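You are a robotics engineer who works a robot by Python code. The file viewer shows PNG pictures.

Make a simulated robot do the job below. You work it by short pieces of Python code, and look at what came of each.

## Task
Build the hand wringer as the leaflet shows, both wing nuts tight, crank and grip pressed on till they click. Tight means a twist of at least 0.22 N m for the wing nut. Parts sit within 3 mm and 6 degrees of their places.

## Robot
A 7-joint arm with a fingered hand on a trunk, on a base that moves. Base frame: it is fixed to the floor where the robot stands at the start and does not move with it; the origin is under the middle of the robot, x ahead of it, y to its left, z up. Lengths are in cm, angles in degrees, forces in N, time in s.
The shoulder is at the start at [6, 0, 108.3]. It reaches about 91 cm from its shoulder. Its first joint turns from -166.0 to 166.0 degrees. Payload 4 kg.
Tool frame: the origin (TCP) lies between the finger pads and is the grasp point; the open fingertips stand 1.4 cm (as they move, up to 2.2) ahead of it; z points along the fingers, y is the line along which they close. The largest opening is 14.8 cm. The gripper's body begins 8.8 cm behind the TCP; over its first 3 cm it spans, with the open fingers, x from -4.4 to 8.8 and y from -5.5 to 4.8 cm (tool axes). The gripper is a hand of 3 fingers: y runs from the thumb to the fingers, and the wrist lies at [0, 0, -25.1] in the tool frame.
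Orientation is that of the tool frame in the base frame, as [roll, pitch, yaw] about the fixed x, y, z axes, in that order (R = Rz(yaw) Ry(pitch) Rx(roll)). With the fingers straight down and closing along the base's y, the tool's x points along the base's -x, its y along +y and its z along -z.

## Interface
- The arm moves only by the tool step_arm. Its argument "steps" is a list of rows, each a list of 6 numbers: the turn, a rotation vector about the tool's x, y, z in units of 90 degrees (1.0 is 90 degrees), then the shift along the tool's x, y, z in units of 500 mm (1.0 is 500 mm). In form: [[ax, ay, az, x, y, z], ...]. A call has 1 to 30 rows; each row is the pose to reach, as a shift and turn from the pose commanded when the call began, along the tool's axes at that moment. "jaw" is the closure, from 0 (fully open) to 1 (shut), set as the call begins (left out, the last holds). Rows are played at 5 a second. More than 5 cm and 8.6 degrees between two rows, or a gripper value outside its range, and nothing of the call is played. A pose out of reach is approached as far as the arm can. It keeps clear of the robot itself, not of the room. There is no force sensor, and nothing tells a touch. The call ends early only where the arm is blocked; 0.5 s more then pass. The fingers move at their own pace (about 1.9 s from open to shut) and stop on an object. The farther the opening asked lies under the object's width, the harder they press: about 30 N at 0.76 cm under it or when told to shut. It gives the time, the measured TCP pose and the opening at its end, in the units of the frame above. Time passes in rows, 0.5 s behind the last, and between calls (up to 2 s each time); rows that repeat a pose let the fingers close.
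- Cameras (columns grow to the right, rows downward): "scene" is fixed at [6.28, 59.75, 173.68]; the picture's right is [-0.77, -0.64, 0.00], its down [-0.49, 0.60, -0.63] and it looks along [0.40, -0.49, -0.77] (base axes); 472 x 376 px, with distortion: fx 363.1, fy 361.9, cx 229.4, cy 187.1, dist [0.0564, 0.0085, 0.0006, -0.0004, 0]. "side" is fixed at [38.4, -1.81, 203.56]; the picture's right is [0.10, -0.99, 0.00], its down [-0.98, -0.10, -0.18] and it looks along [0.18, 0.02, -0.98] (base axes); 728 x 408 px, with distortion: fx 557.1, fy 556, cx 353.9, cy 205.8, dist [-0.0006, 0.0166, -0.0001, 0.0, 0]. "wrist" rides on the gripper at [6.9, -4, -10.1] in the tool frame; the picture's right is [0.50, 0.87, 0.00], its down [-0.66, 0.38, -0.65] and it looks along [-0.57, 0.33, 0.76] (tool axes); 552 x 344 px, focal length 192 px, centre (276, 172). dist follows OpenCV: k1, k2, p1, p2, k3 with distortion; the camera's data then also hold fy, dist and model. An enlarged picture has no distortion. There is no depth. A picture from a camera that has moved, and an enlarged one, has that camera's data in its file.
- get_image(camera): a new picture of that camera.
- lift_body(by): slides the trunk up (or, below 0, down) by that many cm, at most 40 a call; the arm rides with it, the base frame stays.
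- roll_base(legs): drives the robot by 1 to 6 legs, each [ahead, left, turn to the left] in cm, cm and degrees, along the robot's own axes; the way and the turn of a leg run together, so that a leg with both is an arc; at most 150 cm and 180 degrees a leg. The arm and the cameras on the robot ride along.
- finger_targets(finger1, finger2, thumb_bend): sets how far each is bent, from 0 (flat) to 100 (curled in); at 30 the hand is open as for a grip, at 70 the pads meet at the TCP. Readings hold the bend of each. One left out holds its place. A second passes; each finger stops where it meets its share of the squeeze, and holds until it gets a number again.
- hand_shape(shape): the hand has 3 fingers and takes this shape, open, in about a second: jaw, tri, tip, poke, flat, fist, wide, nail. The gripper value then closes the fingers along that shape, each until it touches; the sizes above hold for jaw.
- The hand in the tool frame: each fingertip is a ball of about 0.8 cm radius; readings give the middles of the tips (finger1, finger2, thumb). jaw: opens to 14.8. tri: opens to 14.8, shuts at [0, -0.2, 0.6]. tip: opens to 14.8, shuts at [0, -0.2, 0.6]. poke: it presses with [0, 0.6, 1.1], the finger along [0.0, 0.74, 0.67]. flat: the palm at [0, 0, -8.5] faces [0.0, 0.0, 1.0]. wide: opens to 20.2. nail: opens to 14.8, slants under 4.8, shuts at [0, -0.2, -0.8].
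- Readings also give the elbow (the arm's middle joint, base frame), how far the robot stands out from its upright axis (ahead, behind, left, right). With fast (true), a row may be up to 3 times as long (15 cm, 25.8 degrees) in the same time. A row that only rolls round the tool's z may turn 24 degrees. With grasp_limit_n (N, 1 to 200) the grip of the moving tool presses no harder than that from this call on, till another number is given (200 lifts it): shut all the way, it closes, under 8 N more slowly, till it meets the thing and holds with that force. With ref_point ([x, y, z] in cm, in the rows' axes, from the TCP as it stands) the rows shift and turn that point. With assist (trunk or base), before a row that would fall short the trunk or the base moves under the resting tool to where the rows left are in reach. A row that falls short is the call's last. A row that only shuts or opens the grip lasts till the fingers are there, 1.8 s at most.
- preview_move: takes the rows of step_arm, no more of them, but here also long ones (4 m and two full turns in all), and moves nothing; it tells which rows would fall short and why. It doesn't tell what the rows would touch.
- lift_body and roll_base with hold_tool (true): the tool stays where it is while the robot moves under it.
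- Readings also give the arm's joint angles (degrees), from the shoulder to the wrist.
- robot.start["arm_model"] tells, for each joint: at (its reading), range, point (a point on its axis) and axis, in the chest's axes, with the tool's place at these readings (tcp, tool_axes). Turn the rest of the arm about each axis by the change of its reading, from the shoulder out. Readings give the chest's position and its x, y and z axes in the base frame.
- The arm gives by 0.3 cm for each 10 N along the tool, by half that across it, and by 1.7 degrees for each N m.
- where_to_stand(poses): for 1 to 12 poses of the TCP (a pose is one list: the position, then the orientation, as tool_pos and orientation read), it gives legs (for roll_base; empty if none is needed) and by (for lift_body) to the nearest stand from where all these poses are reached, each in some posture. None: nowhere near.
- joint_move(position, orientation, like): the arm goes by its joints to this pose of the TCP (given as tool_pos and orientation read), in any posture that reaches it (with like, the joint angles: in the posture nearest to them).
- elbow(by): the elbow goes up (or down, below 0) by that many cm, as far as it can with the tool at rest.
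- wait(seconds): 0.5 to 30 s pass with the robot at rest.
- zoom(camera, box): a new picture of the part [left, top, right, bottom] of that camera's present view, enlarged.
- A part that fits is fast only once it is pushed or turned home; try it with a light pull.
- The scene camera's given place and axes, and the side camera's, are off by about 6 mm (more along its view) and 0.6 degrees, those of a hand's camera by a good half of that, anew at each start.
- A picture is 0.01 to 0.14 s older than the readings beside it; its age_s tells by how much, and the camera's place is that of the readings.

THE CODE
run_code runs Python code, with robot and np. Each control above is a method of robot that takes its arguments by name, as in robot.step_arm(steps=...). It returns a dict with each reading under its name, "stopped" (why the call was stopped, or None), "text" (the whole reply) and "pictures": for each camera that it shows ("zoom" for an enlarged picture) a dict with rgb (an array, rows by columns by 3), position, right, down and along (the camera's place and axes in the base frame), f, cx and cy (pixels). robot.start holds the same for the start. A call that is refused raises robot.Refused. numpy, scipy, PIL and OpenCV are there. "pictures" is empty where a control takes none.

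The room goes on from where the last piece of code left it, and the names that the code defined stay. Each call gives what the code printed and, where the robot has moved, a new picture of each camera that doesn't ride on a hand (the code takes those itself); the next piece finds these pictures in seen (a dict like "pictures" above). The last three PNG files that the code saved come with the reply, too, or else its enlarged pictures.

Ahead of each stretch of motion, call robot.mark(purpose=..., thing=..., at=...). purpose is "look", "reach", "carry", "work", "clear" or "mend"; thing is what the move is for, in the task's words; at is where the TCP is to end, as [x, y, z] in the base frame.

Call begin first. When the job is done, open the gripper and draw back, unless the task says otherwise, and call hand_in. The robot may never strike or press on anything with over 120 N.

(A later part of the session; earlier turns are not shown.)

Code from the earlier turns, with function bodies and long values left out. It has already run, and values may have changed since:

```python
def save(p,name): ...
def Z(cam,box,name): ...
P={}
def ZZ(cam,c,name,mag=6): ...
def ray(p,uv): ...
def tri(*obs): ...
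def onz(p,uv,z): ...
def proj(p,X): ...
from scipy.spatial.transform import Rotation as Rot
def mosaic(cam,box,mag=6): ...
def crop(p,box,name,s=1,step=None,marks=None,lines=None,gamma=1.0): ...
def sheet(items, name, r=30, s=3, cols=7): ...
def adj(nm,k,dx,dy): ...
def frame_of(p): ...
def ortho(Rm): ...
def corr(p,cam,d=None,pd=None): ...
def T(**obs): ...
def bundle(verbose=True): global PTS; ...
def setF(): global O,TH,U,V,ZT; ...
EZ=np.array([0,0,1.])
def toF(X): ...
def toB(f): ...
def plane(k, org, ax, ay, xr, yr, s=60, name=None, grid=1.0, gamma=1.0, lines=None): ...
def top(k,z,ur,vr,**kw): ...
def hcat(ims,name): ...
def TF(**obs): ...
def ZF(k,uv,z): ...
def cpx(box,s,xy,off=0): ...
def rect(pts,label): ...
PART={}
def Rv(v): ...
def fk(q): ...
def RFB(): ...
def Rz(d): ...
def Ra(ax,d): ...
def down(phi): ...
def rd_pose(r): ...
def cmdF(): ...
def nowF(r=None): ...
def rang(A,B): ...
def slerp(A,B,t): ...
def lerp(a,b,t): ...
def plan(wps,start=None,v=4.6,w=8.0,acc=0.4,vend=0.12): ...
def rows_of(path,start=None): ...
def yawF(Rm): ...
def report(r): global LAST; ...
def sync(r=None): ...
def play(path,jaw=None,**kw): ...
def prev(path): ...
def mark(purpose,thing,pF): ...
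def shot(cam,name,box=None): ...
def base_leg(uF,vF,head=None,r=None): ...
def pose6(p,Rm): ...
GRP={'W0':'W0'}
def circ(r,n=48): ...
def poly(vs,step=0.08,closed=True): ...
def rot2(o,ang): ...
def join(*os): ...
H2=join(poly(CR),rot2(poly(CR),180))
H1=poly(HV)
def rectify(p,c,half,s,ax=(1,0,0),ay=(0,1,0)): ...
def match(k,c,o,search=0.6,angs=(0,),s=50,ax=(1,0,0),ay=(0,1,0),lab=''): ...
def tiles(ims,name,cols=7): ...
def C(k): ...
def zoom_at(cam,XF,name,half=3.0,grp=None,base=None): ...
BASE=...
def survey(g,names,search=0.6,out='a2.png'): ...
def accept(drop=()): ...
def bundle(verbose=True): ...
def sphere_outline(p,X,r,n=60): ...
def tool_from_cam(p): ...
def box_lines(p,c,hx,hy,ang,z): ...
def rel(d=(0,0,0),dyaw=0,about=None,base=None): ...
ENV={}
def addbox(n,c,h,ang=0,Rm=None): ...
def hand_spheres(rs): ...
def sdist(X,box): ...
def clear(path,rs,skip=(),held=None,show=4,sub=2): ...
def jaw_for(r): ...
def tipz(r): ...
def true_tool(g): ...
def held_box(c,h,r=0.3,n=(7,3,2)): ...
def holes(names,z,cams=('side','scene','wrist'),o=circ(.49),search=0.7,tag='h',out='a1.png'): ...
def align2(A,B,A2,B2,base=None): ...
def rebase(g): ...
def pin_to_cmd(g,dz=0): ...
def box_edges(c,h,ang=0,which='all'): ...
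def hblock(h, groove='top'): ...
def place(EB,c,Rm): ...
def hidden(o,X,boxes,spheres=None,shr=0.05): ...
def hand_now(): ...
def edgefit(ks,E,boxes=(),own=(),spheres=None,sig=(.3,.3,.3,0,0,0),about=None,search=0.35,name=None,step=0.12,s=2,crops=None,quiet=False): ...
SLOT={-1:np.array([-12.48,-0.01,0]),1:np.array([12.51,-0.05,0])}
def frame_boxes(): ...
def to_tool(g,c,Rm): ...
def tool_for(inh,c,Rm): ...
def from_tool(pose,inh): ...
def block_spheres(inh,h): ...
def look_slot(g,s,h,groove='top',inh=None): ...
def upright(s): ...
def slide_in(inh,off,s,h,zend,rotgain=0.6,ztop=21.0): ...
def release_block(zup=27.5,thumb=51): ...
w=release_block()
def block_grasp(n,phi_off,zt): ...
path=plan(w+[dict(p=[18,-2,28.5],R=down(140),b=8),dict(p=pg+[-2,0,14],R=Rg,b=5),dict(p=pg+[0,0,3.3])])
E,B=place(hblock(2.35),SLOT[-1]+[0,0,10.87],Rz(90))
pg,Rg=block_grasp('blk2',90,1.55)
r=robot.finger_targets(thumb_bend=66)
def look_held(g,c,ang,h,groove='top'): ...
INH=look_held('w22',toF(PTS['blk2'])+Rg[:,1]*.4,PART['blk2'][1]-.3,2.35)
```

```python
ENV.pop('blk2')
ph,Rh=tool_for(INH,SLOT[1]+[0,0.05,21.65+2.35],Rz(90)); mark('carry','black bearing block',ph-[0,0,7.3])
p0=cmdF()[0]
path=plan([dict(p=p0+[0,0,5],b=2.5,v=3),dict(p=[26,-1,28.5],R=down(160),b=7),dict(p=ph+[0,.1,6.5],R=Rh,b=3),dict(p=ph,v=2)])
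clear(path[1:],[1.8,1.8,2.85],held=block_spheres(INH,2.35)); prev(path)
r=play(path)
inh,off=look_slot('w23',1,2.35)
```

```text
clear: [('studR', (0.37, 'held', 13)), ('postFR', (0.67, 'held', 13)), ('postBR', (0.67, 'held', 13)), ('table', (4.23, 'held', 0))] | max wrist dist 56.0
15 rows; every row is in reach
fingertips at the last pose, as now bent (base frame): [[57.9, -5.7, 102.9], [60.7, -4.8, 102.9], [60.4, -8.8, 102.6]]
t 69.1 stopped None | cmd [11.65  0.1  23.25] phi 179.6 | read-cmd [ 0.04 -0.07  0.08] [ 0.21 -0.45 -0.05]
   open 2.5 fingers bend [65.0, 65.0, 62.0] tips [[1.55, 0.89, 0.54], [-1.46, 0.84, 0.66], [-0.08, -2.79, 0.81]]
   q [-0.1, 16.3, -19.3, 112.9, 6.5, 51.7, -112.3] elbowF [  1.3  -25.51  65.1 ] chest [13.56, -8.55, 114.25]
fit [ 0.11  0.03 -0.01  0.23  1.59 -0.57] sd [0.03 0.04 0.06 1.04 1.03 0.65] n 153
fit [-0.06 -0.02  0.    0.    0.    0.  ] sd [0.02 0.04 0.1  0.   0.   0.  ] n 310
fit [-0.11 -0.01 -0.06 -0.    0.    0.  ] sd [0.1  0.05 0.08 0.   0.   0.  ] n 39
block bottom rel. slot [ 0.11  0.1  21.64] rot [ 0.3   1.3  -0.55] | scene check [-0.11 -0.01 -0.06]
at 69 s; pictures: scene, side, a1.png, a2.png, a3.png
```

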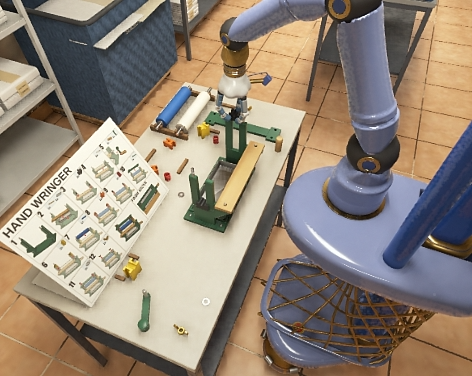

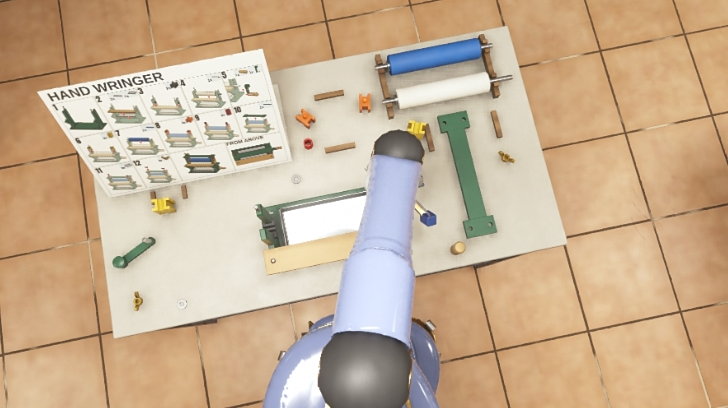

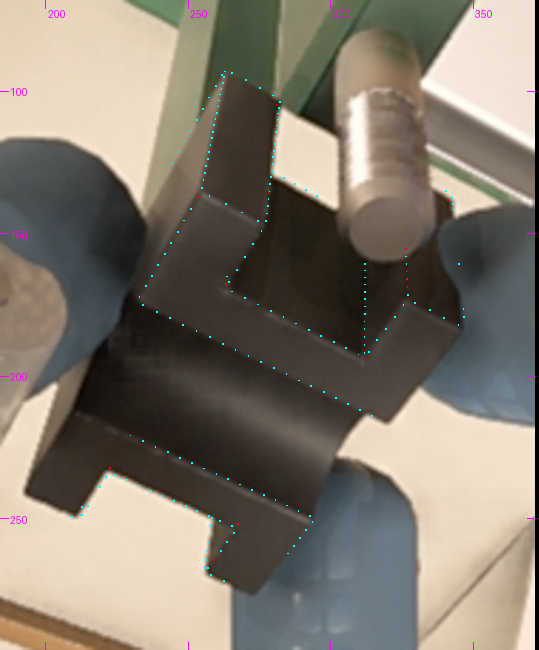

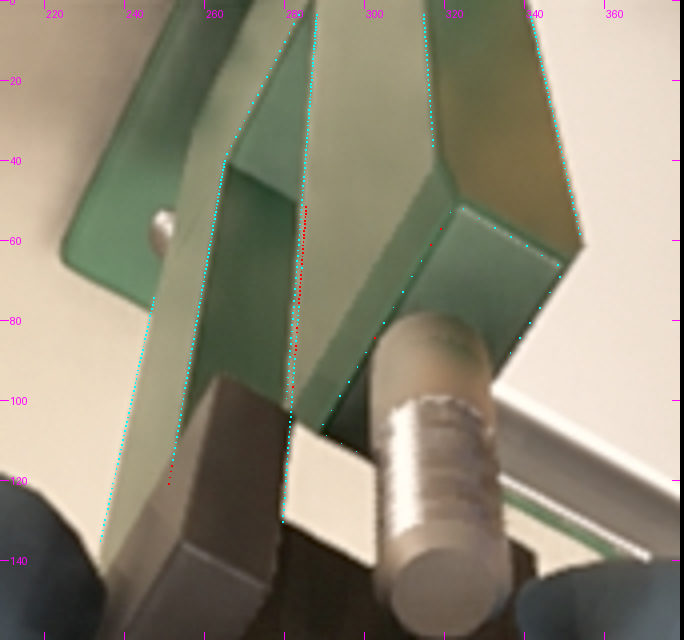

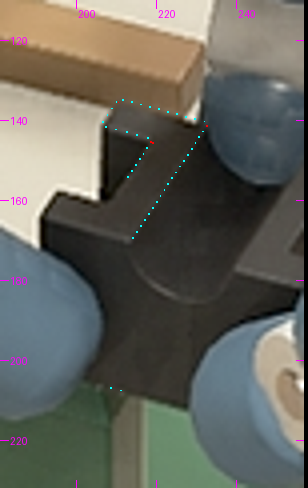

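```python
true_tool_last=true_tool('w23')
w=slide_in(inh,off+np.array([0.02,0,0]),1,2.35,15.8); path=plan(w); print(path[2][0])
r=play(path)
shot('wrist','w24'); GRP['w24']='w24'; pin_to_cmd('w24'); c,Rm=from_tool(true_tool('w24'),inh)
zoom_at('wrist',c,'w24z',half=4,grp='w24',base=P['w24']); E,B=place(hblock(2.35),c,Rm)
x=edgefit(['w24z'],E,boxes=frame_boxes(),own=B,spheres=hand_now(),sig=(.2,.2,.3,3,3,3),about=c,search=.15,name='a1.png')
# roller measures from the first mosaics
def cyl_edges(k,A,B_,r):
    A=np.array(A,float);B_=np.array(B_,float);o=toF(C(k)['position']);a=(B_-A)/np.linalg.norm(B_-A);w=o-A;w-=a*(w@a);d=np.linalg.norm(w);w/=d;n=np.cross(a,w)
    return [(A+r*(w*r/d+s*n*np.sqrt(1-r*r/d/d)),B_+r*(w*r/d+s*n*np.sqrt(1-r*r/d/d))) for s in(-1,1)]
for nm,v0 in(('white',24.78),('blue',33.25)):
    for k in('S0','C0'):
        print(nm,k,[edgefit([k],[e],sig=(0,.3,0,0,0,0) if k=='S0' else (0,0,.3,0,0,0),search=.15,quiet=True)[1:3] for e in cyl_edges(k,[22,v0,2.9],[40,v0,2.9],2.4)])
hcat([top('S0',2.9,(16,23),(21,37),s=70),top('S0',2.9,(39,49),(21,37),s=70)],'a2.png');
```

```text
[11.54 -0.01 21.85]
t 71.0 stopped None | cmd [11.54 -0.01 15.8 ] phi -179.8 | read-cmd [0.07 0.03 0.1 ] [-0.   -0.16 -0.19]
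   open 2.49 fingers bend [65.0, 65.0, 62.0] tips [[1.55, 0.89, 0.54], [-1.46, 0.84, 0.66], [-0.08, -2.79, 0.81]]
   q [0.3, 24.4, -18.6, 117.1, 10.4, 39.9, -115.7] elbowF [  1.26 -21.21  63.32] chest [13.57, -8.55, 114.3]
fit [ 0.02  0.    0.    0.06  0.65 -0.08] sd [0.05 0.1  0.14 1.55 1.15 1.52] n 81
white S0 [array([-0.11, -0.  ]), array([0., 0.])]
white C0 [array([-0.  , -0.16]), array([-0. , -0.1])]
blue S0 [array([-0.04, -0.  ]), array([-0.01, -0.  ])]
blue C0 [array([-0.  , -0.11]), array([-0.  , -0.08])]
at 71 s; pictures: scene, side, a1.png, a2.png
```

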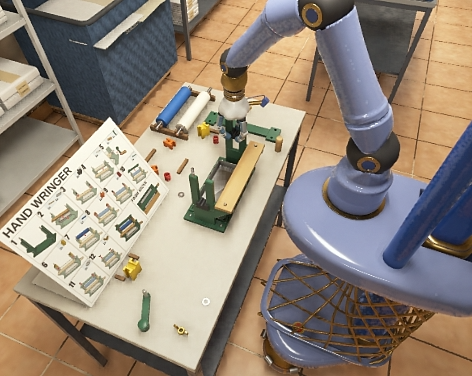

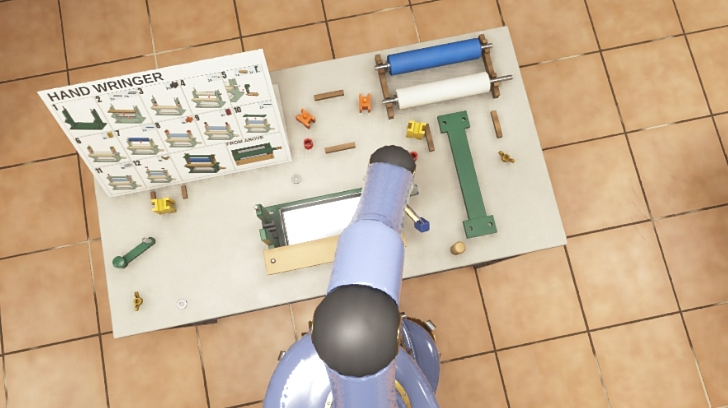

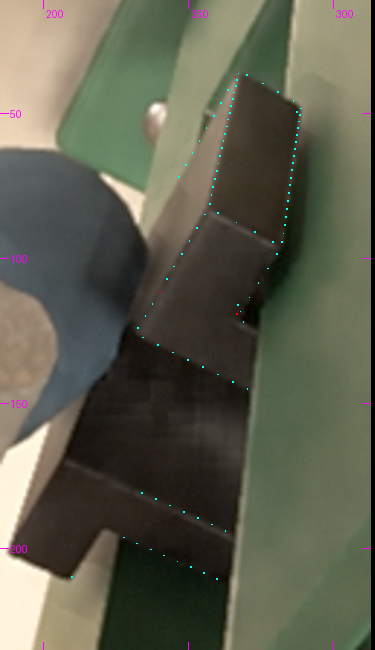

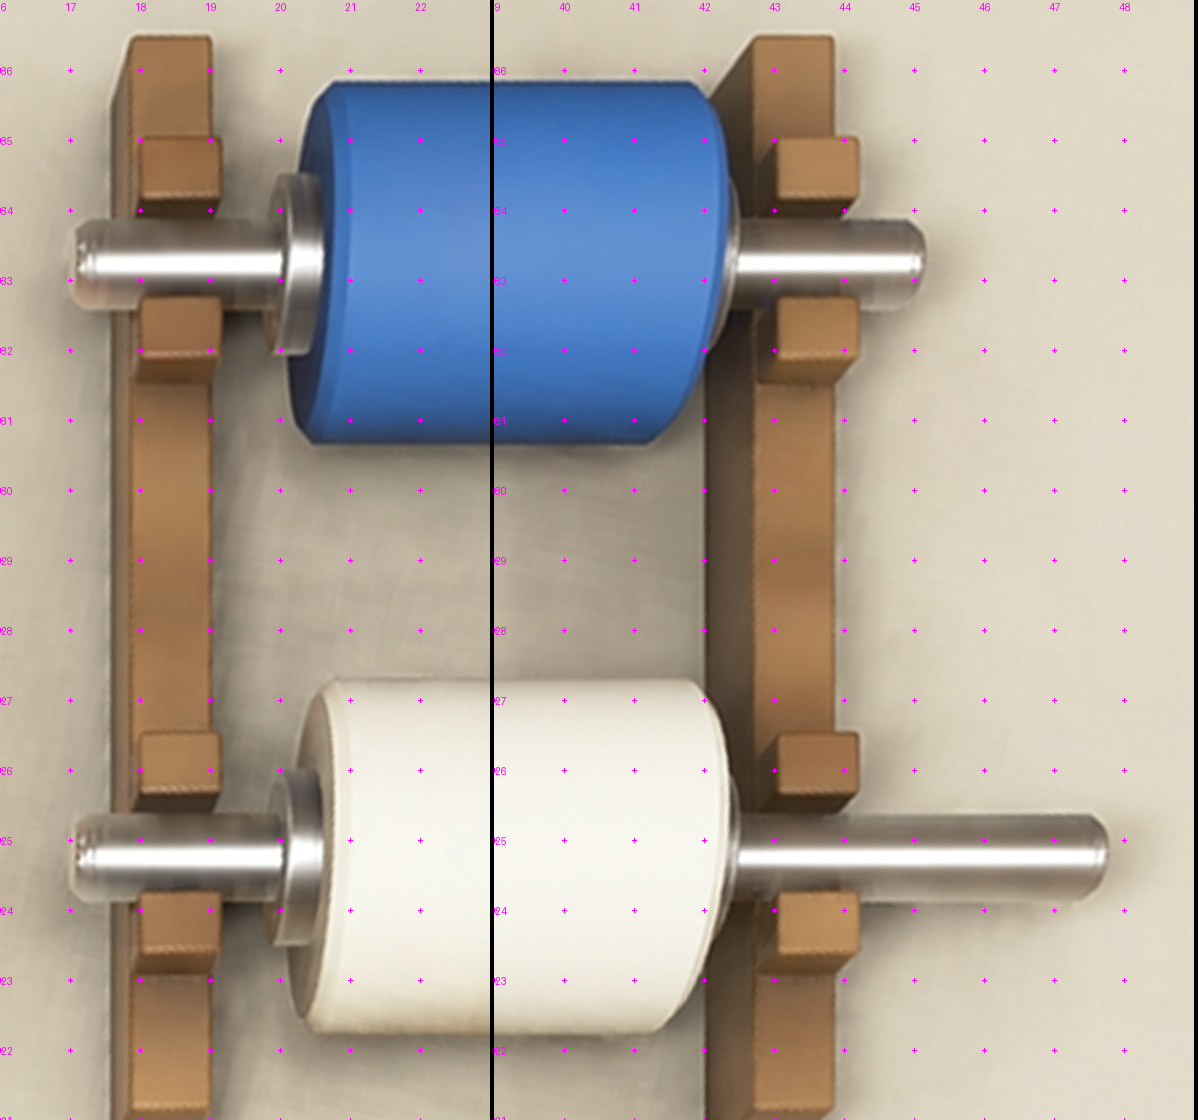

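```python
p0,R0=cmdF(); mark('clear','black bearing block',[p0[0],p0[1],27.5])
r=robot.finger_targets(finger1=42,finger2=42,thumb_bend=47); report(r)
addbox('blkR',SLOT[1]+[0,0,9.7],[1.88,1.26,1.18],90)
addbox('white',[31.05,24.76,2.85],[10.7,2.0,2.0]); addbox('blue',[31.05,33.24,2.85],[10.7,2.0,2.0])
Rg=Ra([1,0,0],21)@down(90); ca=np.array([31.35,24.75,2.85]); pg=ca-Rg@[0,-0.85,0.25]
path=plan([dict(p=p0+[0,0,12],b=2.5,v=3.5),dict(p=[24,12,25],R=Ra([1,0,0],10)@down(130),b=6),dict(p=pg-Rg[:,2]*10,R=Rg,b=3),dict(p=pg-Rg[:,2]*4.0)])
clear(path,[6,6,5.1],show=5); clear([(pg,Rg)],[6,6,5.1]); prev(path+[(pg,Rg)])
zoom_at('scene',[12.5,0,12],'c25',half=7,base=BASE['scene']); crop('c25',[0,0,472,376],'a1.png',s=1.6);
```

```text
t 72.3 stopped None | cmd [11.54 -0.01 15.8 ] phi -179.8 | read-cmd [0.08 0.03 0.12] [-0.   -0.16 -0.19]
   open 5.41 fingers bend [55.0, 55.0, 50.0] tips [[3.01, 1.66, 0.73], [-3.13, 1.84, 0.86], [-0.09, -4.61, 0.58]]
   q [0.3, 24.3, -18.6, 117.2, 10.4, 39.9, -115.6] elbowF [  1.24 -21.37  63.62] chest [13.57, -8.55, 114.3]
clear: [('studR', (1.58, 'palm', 0)), ('white', (1.98, 'f2', 17)), ('bar', (2.71, 'th', 17)), ('board', (2.84, 'f1', 0)), ('postFR', (2.89, 'f1', 0))] | max wrist dist 62.1
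clear: [('bar', (-0.11, 'th', 0)), ('table', (0.18, 'th', 0)), ('white', (0.32, 'f2', 0)), ('blue', (1.89, 'f1', 0))] | max wrist dist 63.6
19 rows; every row is in reach
fingertips at the last pose, as now bent (base frame): [[90.6, -14.0, 83.5], [92.6, -19.8, 83.6], [85.9, -18.7, 81.5]]
at 72 s; pictures: scene, side, a1.png
```

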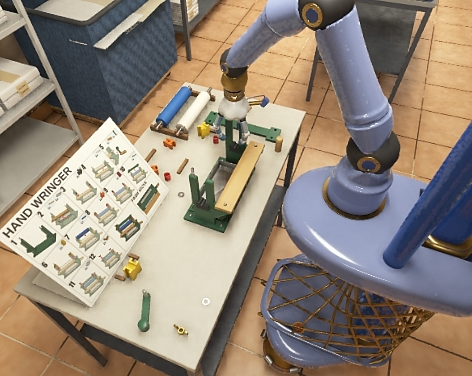

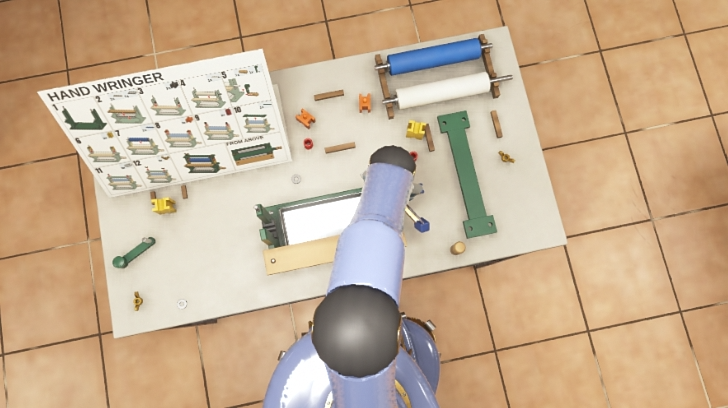

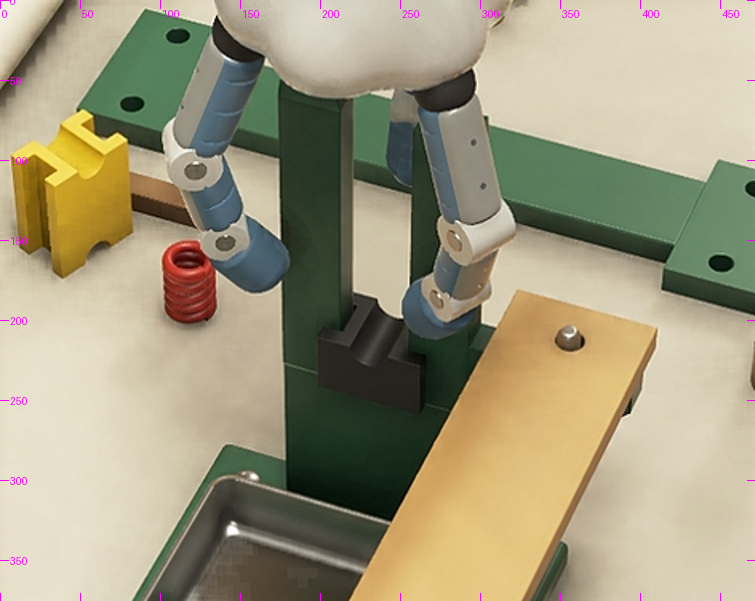

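```python
print([ZF('S0',q,1.19) for q in [(2076,605),(2247,572),(2270,667),(2099,700),(2230,1233),(2405,1196),(2431,1298),(2253,1334),(2137,693),(2236,674)]])
addbox('bar',[32.4,5.17,.6],[3.4,14.2,.6])
Rg=Ra([1,0,0],18.5)@down(90); pg=ca-Rg@[0,-0.8,0.4]
path=plan([dict(p=p0+[0,0,12],b=2.5,v=3.5),dict(p=[24,12,25],R=Ra([1,0,0],10)@down(130),b=6),dict(p=pg-Rg[:,2]*10,R=Rg,b=3),dict(p=pg-Rg[:,2]*3.6)])
clear([(pg,Rg)],[6,6,5.1]); prev(path+[(pg,Rg)])
mark('reach','white roller',pg)
r=play(path)
shot('wrist','w26'); GRP['w26']='w26'; pin_to_cmd('w26')
E=cyl_edges('w26',[21,24.75,2.85],[41,24.75,2.85],2.37)+cyl_edges('w26',[42.5,24.75,2.85],[47.4,24.75,2.85],.6)
x=edgefit(['w26'],E,spheres=hand_now(),sig=(0,.3,.2,0,.5,.5),search=.3,name='a1.png')
zoom_at('scene',[31,23,5],'c26',half=9,base=BASE['scene']); crop('c26',[0,0,472,376],'a2.png',s=2);
```

```text
[array([29.06, 19.6 ,  1.19]), array([35.84, 19.55,  1.19]), array([35.79, 15.65,  1.19]), array([29.05, 15.7 ,  1.19]), array([29.07, -5.41,  1.19]), array([35.8 , -5.38,  1.19]), array([35.8 , -9.3 ,  1.19]), array([29.  , -9.26,  1.19]), array([30.54, 15.67,  1.19]), array([34.45, 15.65,  1.19])]
clear: [('bar', (0.18, 'th', 0)), ('white', (0.32, 'f2', 0)), ('table', (0.48, 'th', 0)), ('blue', (1.91, 'f1', 0))] | max wrist dist 64.4
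19 rows; every row is in reach
fingertips at the last pose, as now bent (base frame): [[90.6, -14.0, 83.6], [92.5, -19.8, 83.6], [85.7, -18.7, 81.8]]
t 76.4 stopped None | cmd [31.35 24.24  6.9 ] phi 90.0 | read-cmd [0.12 0.05 0.05] [-0.   -0.4  -0.34]
   open 8.02 fingers bend [42.0, 42.0, 47.0] tips [[5.0, 2.94, 0.61], [-5.16, 3.04, 0.61], [0.0, -5.07, 0.6]]
   q [19.6, 71.3, -25.5, 48.6, 41.8, 51.0, -48.6] elbowF [12.88 -7.98 41.8 ] chest [13.66, -8.54, 114.27]
fit [ 0.    0.01 -0.12 -0.   -0.14 -0.13] sd [0.   0.05 0.08 0.   0.38 0.26] n 316
at 76 s; pictures: scene, side, a1.png, a2.png
```

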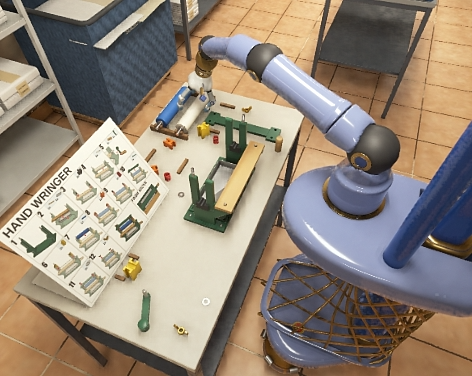

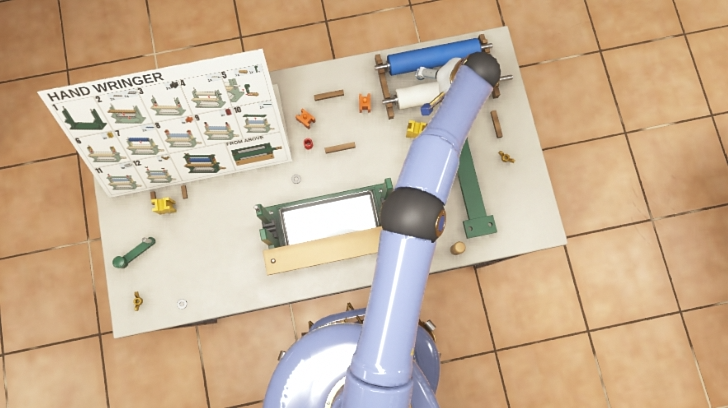

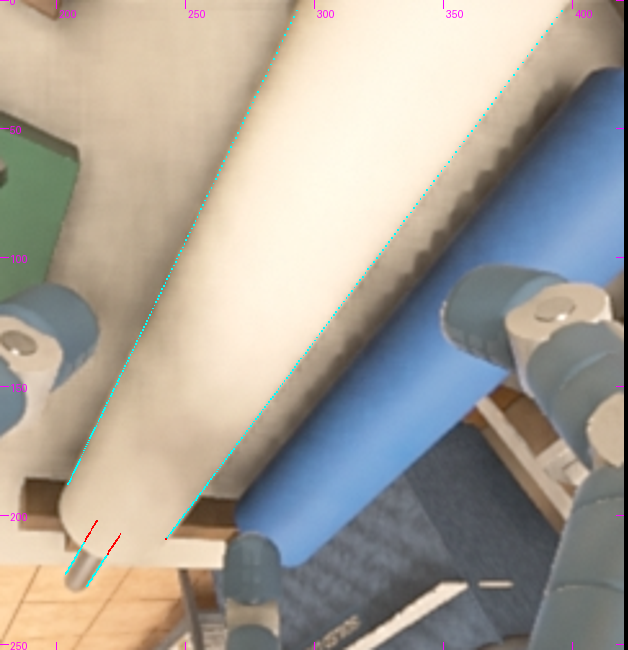

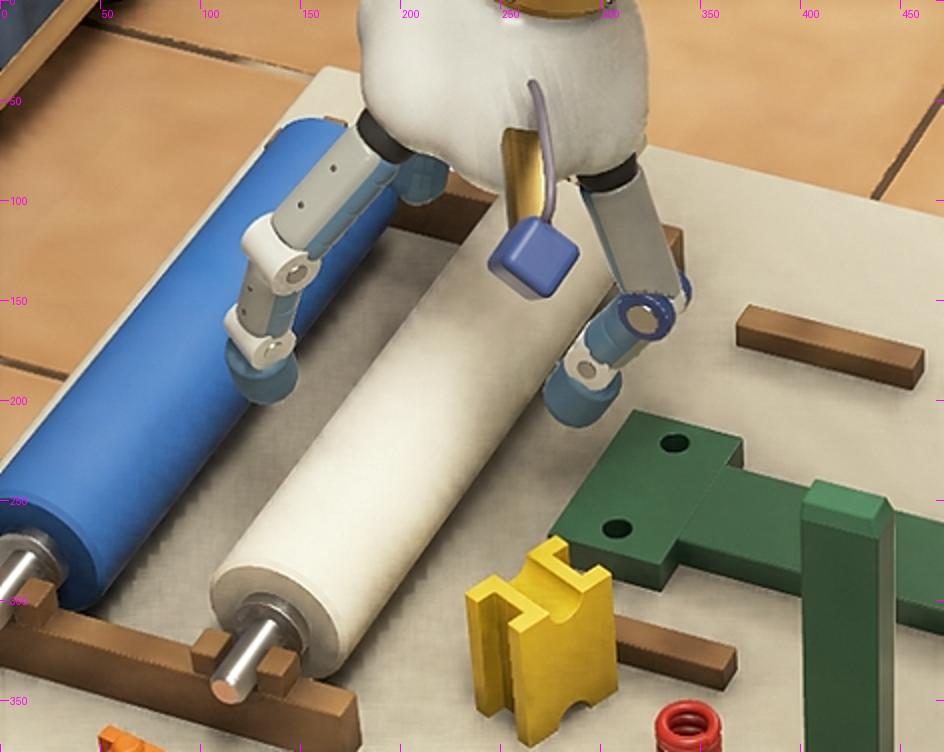

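```python
pg=pg+[0,0,-0.1]
r=play(plan([dict(p=pg,R=Rz(0.2)@Rg,v=1.2)]),grasp_limit_n=22)
r=robot.finger_targets(finger1=54,finger2=54,thumb_bend=64); report(r)
shot('wrist','w27'); GRP['w27']='w27'; pin_to_cmd('w27')
E=cyl_edges('w27',[21,24.75,2.85],[41,24.75,2.85],2.37)+cyl_edges('w27',[43.5,24.75,2.85],[47.4,24.75,2.85],.6)
x=edgefit(['w27'],E,spheres=hand_now(),sig=(0,.3,.2,0,.5,.5),search=.3,name='a1.png')
zoom_at('scene',[31,23,5],'c27',half=9,base=BASE['scene']); crop('c27',[0,0,472,376],'a2.png',s=2);
```

```text
t 77.7 stopped None | cmd [31.35 25.38  3.38] phi 90.2 | read-cmd [0.01 0.06 0.08] [-0.1  -0.5  -0.44]
   open 8.02 fingers bend [42.0, 42.0, 47.0] tips [[5.0, 2.94, 0.61], [-5.16, 3.04, 0.61], [0.0, -5.07, 0.6]]
   q [20.6, 77.9, -25.1, 40.9, 41.4, 51.1, -46.2] elbowF [13.3  -7.52 38.2 ] chest [13.66, -8.54, 114.27]
t 79.0 stopped None | cmd [31.35 25.38  3.38] phi 90.2 | read-cmd [0.18 0.1  0.16] [-0.1  -0.6  -0.44]
   open 5.21 fingers bend [53.0, 53.0, 59.0] tips [[3.38, 1.96, 0.61], [-3.49, 1.96, 0.6], [0.05, -3.8, 0.92]]
   q [20.6, 77.8, -25.1, 40.9, 41.4, 51.1, -46.1] elbowF [13.3  -7.52 38.2 ] chest [13.64, -8.54, 114.27]
fit [ 0.   -0.01 -0.06 -0.   -0.18 -0.09] sd [0.   0.04 0.06 0.   0.33 0.27] n 256
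at 79 s; pictures: scene, side, a1.png, a2.png
```

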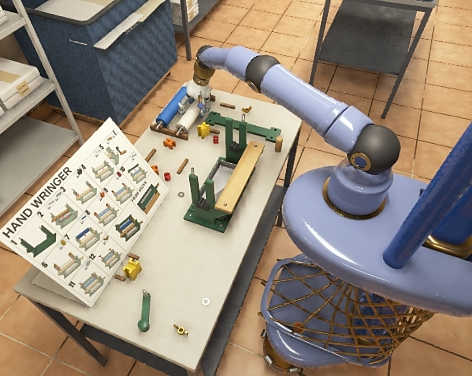

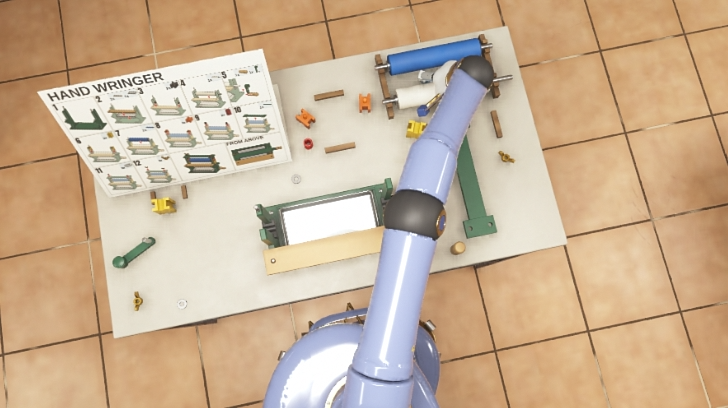

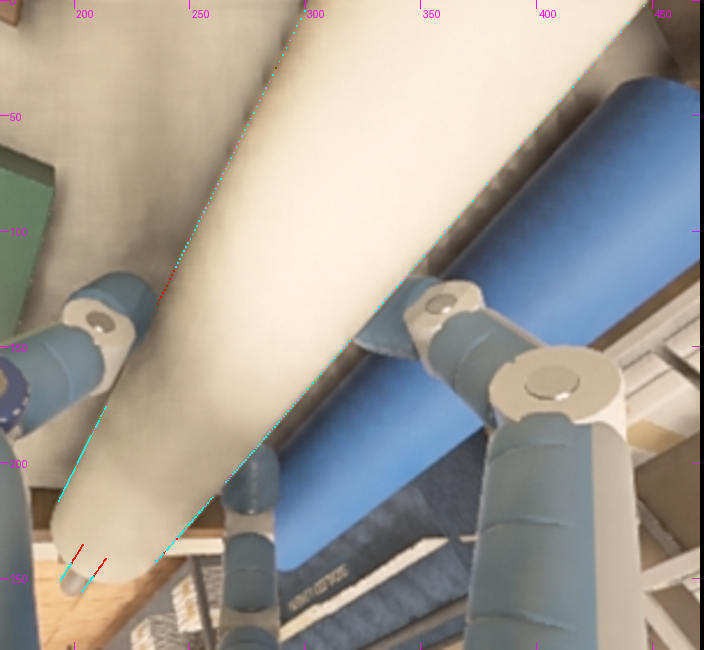

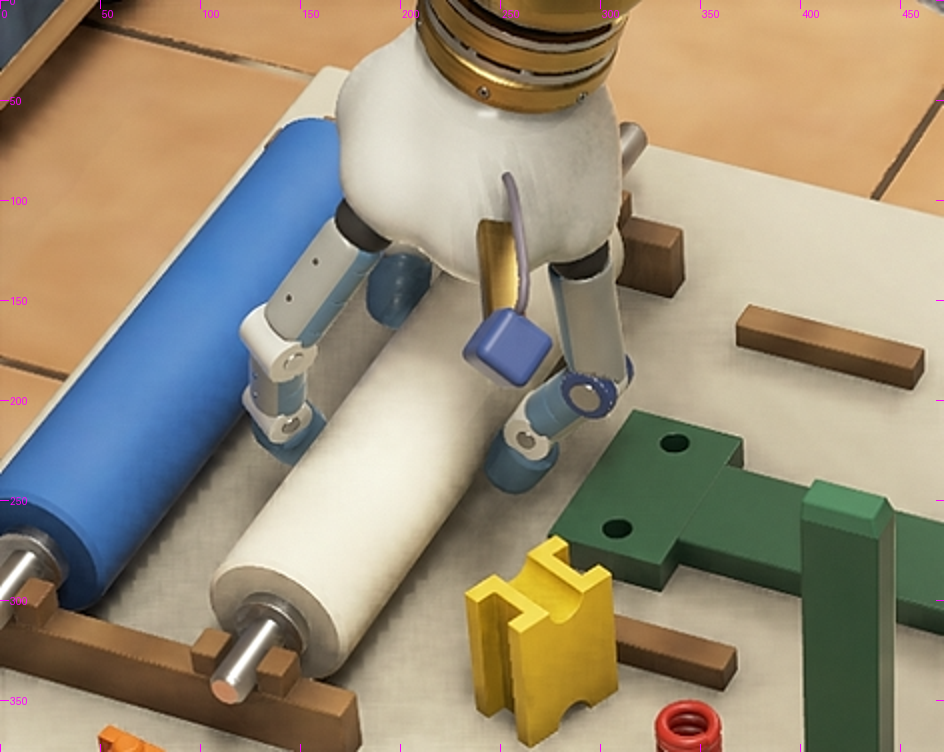

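```python
INH=to_tool('w27',[31.03,24.74,2.8],np.eye(3)); print(INH[0]); ENV.pop('white')
mark('carry','white roller',[0.3,0.8,10.6])
p0,R0=cmdF()
r=play(plan([dict(p=p0+[0,0,2],v=1.0,b=.5),dict(p=p0+[0,-.5,4.5],v=2)]))
def look_roller(g,inh,long=True,name='a1.png'):
    shot('wrist',g); GRP[g]=g; pin_to_cmd(g); c,Rm=from_tool(true_tool(g),inh); a=Rm[:,0]
    E=cyl_edges(g,c-a*10,c+a*10,2.37)+(cyl_edges(g,c+a*13,c+a*16.3,.6) if long else [])
    x=edgefit([g],E,spheres=hand_now(),sig=(0,.4,.4,0,1.5,1.5),about=c,search=.35,name=name)
    return to_tool(g,c+x[:3],Rv(np.radians(x[3:]))@Rm)
inh=look_roller('w28',INH); print(inh[0])
```

```text
[ 0.32 -0.79  0.35]
t 80.1 stopped None | cmd [31.35 24.88  7.88] phi 90.2 | read-cmd [ 0.12  0.16 -0.02] [ 0.1  -0.1   0.06]
   open 5.19 fingers bend [53.0, 53.0, 59.0] tips [[3.37, 1.85, 0.67], [-3.38, 1.88, 0.65], [-0.06, -3.96, 0.99]]
   q [19.2, 72.1, -27.8, 45.8, 43.8, 53.8, -48.4] elbowF [12.73 -8.1  41.28] chest [13.69, -8.41, 114.19]
fit [-0.   -0.11 -0.2   0.   -1.11 -0.36] sd [0.   0.05 0.06 0.   0.51 0.4 ] n 254
[ 0.32 -0.96  0.5 ]
at 80 s; pictures: scene, side, a1.png
```

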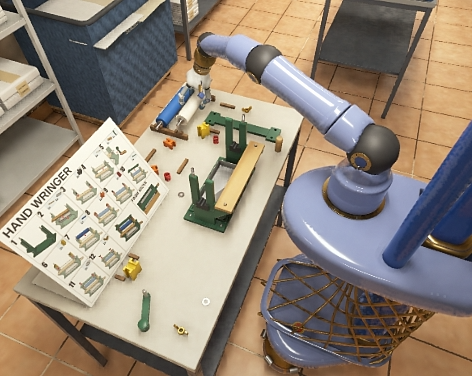

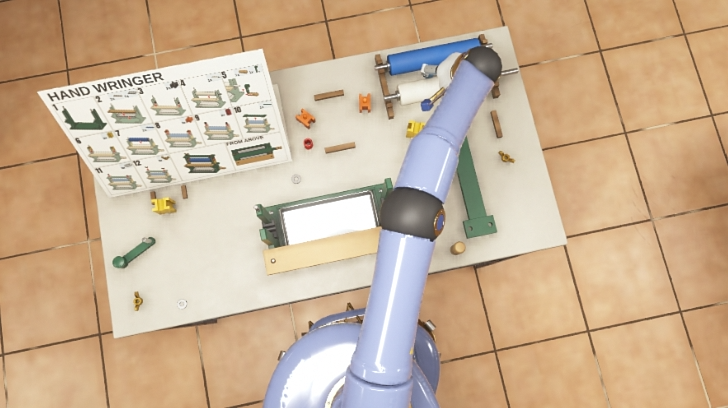

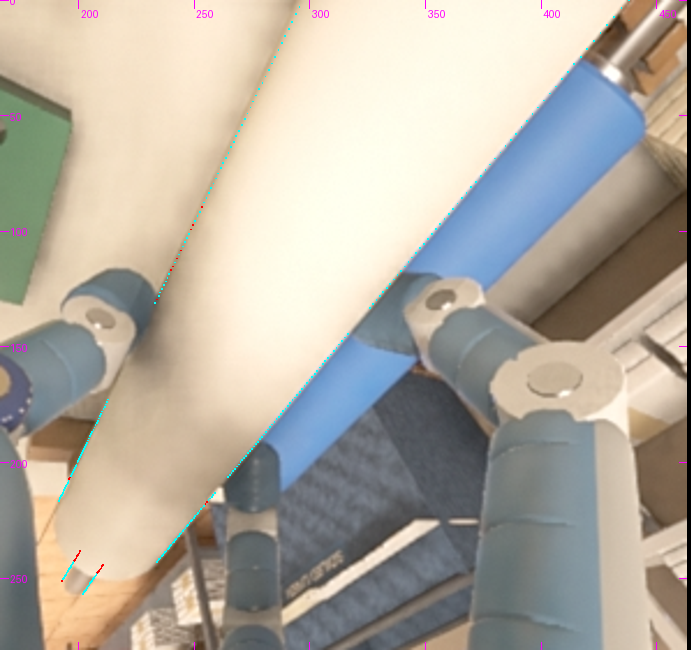

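```python
INH=inh
def roller_spheres(inh,long=True):
    return np.array([list(inh[0]+inh[1]@[x,0,0])+[2.37] for x in np.linspace(-8.4,8.4,9)]+[list(inh[0]+inh[1]@[x,0,0])+[.6] for x in list(np.linspace(-13.4,-10.5,5))+list(np.linspace(10.5,16 if long else 13.4,8))]+[list(inh[0]+inh[1]@[sx*10.9,.95*np.cos(a),.95*np.sin(a)])+[.2] for sx in(-1,1) for a in np.arange(8)*np.pi/4])
AX=(SLOT[-1]+SLOT[1])/2; yawS=np.degrees(np.arctan2(*(SLOT[1]-SLOT[-1])[[1,0]]))
Rr=Rz(yawS)@Ra([1,0,0],-40-18.5)
ph,Rh=tool_for(INH,AX+[0,0,13.0],Rr); pf,_=tool_for(INH,AX+[0,0,10.85],Rr); print(ph,Rh)
p0,R0=cmdF()
path=plan([dict(p=p0+[-1,-3,7],b=4,v=3),dict(p=[8,12,27],R=slerp(R0,Rh,.55),b=6,v=3.5),dict(p=ph+[0,0,15],R=Rh,b=2.5,v=3.5),dict(p=ph,v=2.2)],acc=0.25)
hs=roller_spheres(INH)
clear(path,[3.9,3.9,3.95],held=hs,show=6); clear([(pf,Rh)],[3.9,3.9,3.95]); clear([(pf,Rh)],[4.9,4.9,4.8]); prev(path+[(pf,Rh)]);
```

```text
[ 0.35  1.02 12.77] [[-1.    0.   -0.01]
 [ 0.01  0.77 -0.64]
 [ 0.01 -0.64 -0.77]]
clear: [('postFR', (0.63, 'held', 21)), ('postFL', (0.67, 'held', 21)), ('postBL', (0.69, 'held', 21)), ('postBR', (0.73, 'held', 21)), ('blkL', (1.04, 'held', 21)), ('blkR', (1.04, 'held', 21))] | max wrist dist 63.1
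clear: [('board', (1.07, 'th', 0)), ('postBL', (3.5, 'cam', 0)), ('studL', (3.84, 'cam', 0)), ('tray', (4.27, 'f2', 0))] | max wrist dist 55.5
clear: [('board', (0.52, 'th', 0)), ('postBL', (3.5, 'cam', 0)), ('studL', (3.84, 'cam', 0)), ('tray', (3.94, 'f2', 0))] | max wrist dist 55.5
23 rows; every row is in reach
fingertips at the last pose, as now bent (base frame): [[57.1, 8.3, 89.1], [59.1, 1.8, 89.1], [53.6, 3.7, 92.5]]
at 80 s; pictures: scene, side
```

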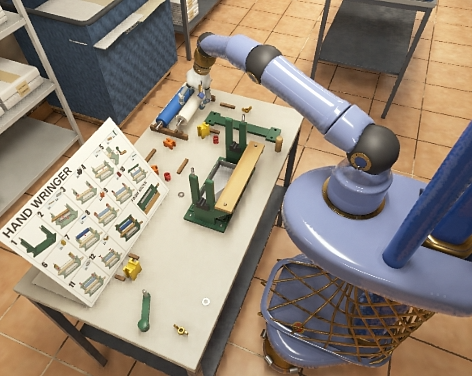

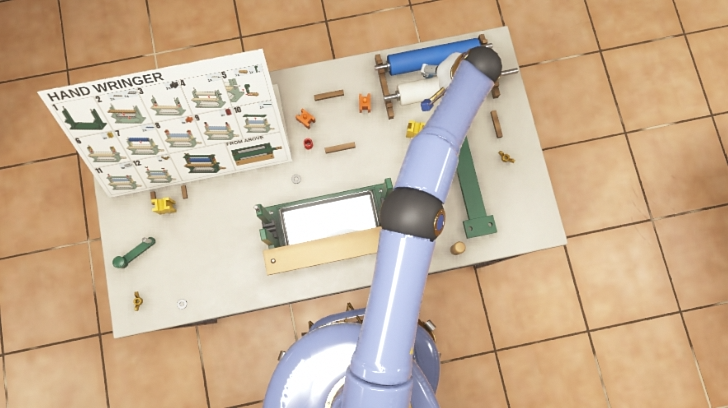

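```python
path=plan([dict(p=p0+[-1,-3,7],b=4,v=3),dict(p=[8,12,27],R=slerp(R0,Rh,.55),b=6,v=3.5),dict(p=ph+[0,0,15.5],R=Rh,b=2.5,v=3.5),dict(p=ph+[0,0,9.6],v=2.2)],acc=0.25)
r=play(path)
def ring(c,a,r,n=24):
    a=np.array(a,float); e1=np.cross(a,EZ); e1/=np.linalg.norm(e1); e2=np.cross(a,e1); t=np.linspace(0,2*np.pi,n+1); Q=np.array(c)+r*(np.cos(t)[:,None]*e1+np.sin(t)[:,None]*e2); return list(zip(Q[:-1],Q[1:]))
def roller_views(g,c,Rm,long=True):
    a=Rm[:,0]; ims=[]; out={}
    for s,e in((-1,13.93),(1,16.57 if long else 13.95)):
        for cam in('side','scene'):
            k='%s_%d%s'%(g,s,cam); zoom_at(cam,c+a*s*12.3,k,half=3.5,base=BASE[cam]); p=C(k)
            E=cyl_edges(k,c+a*s*11.2,c+a*s*(e-.2),.6)+cyl_edges(k,c+a*s*7,c+a*s*10.4,2.37)+ring(c+a*s*(e),a,.45)+ring(c+a*s*11.1,a,1.2)+ring(c+a*s*10.65,a,2.15)
            uv=proj(p,toB(c+a*s*12.3)); hw=4.3*p['f']/np.linalg.norm(toB(c)-p['position'])
            ims.append(crop(p,[uv[0]-hw,uv[1]-hw,uv[0]+hw,uv[1]+hw],None,s=330/hw,lines=[proj(p,toB(np.array(x))) for x in E]))
    hcat(ims[:2],'a1.png'); hcat(ims[2:],'a2.png')
inh=look_roller('w29',INH,name='a3.png'); print(inh[0]); c,Rm=from_tool(true_tool('w29'),inh); print(c,Rm[:,0].round(4).tolist())
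roller_views('r29',c,Rm)
```

```text
t 84.5 stopped None | cmd [ 0.35  1.02 22.37] phi 90.0 | read-cmd [-0.11  0.16 -0.09] [ 0.13 -0.36  0.04]
   open 5.07 fingers bend [55.0, 55.0, 59.0] tips [[3.01, 2.02, 0.65], [-3.0, 1.95, 0.6], [0.0, -3.77, 1.02]]
   q [-21.1, 49.6, -36.2, 77.6, 18.4, 100.6, -17.4] elbowF [ -7.79 -11.97  53.61] chest [13.65, -8.39, 114.22]
fit [ 0.   -0.04 -0.15 -0.    0.08 -0.12] sd [0.   0.03 0.07 0.   0.59 0.27] n 261
[ 0.32 -0.89  0.64]
[ 0.02 -0.07 22.45] [1.0, -0.0027, 0.0006]
at 85 s; pictures: scene, side, a3.png, a1.png, a2.png
```

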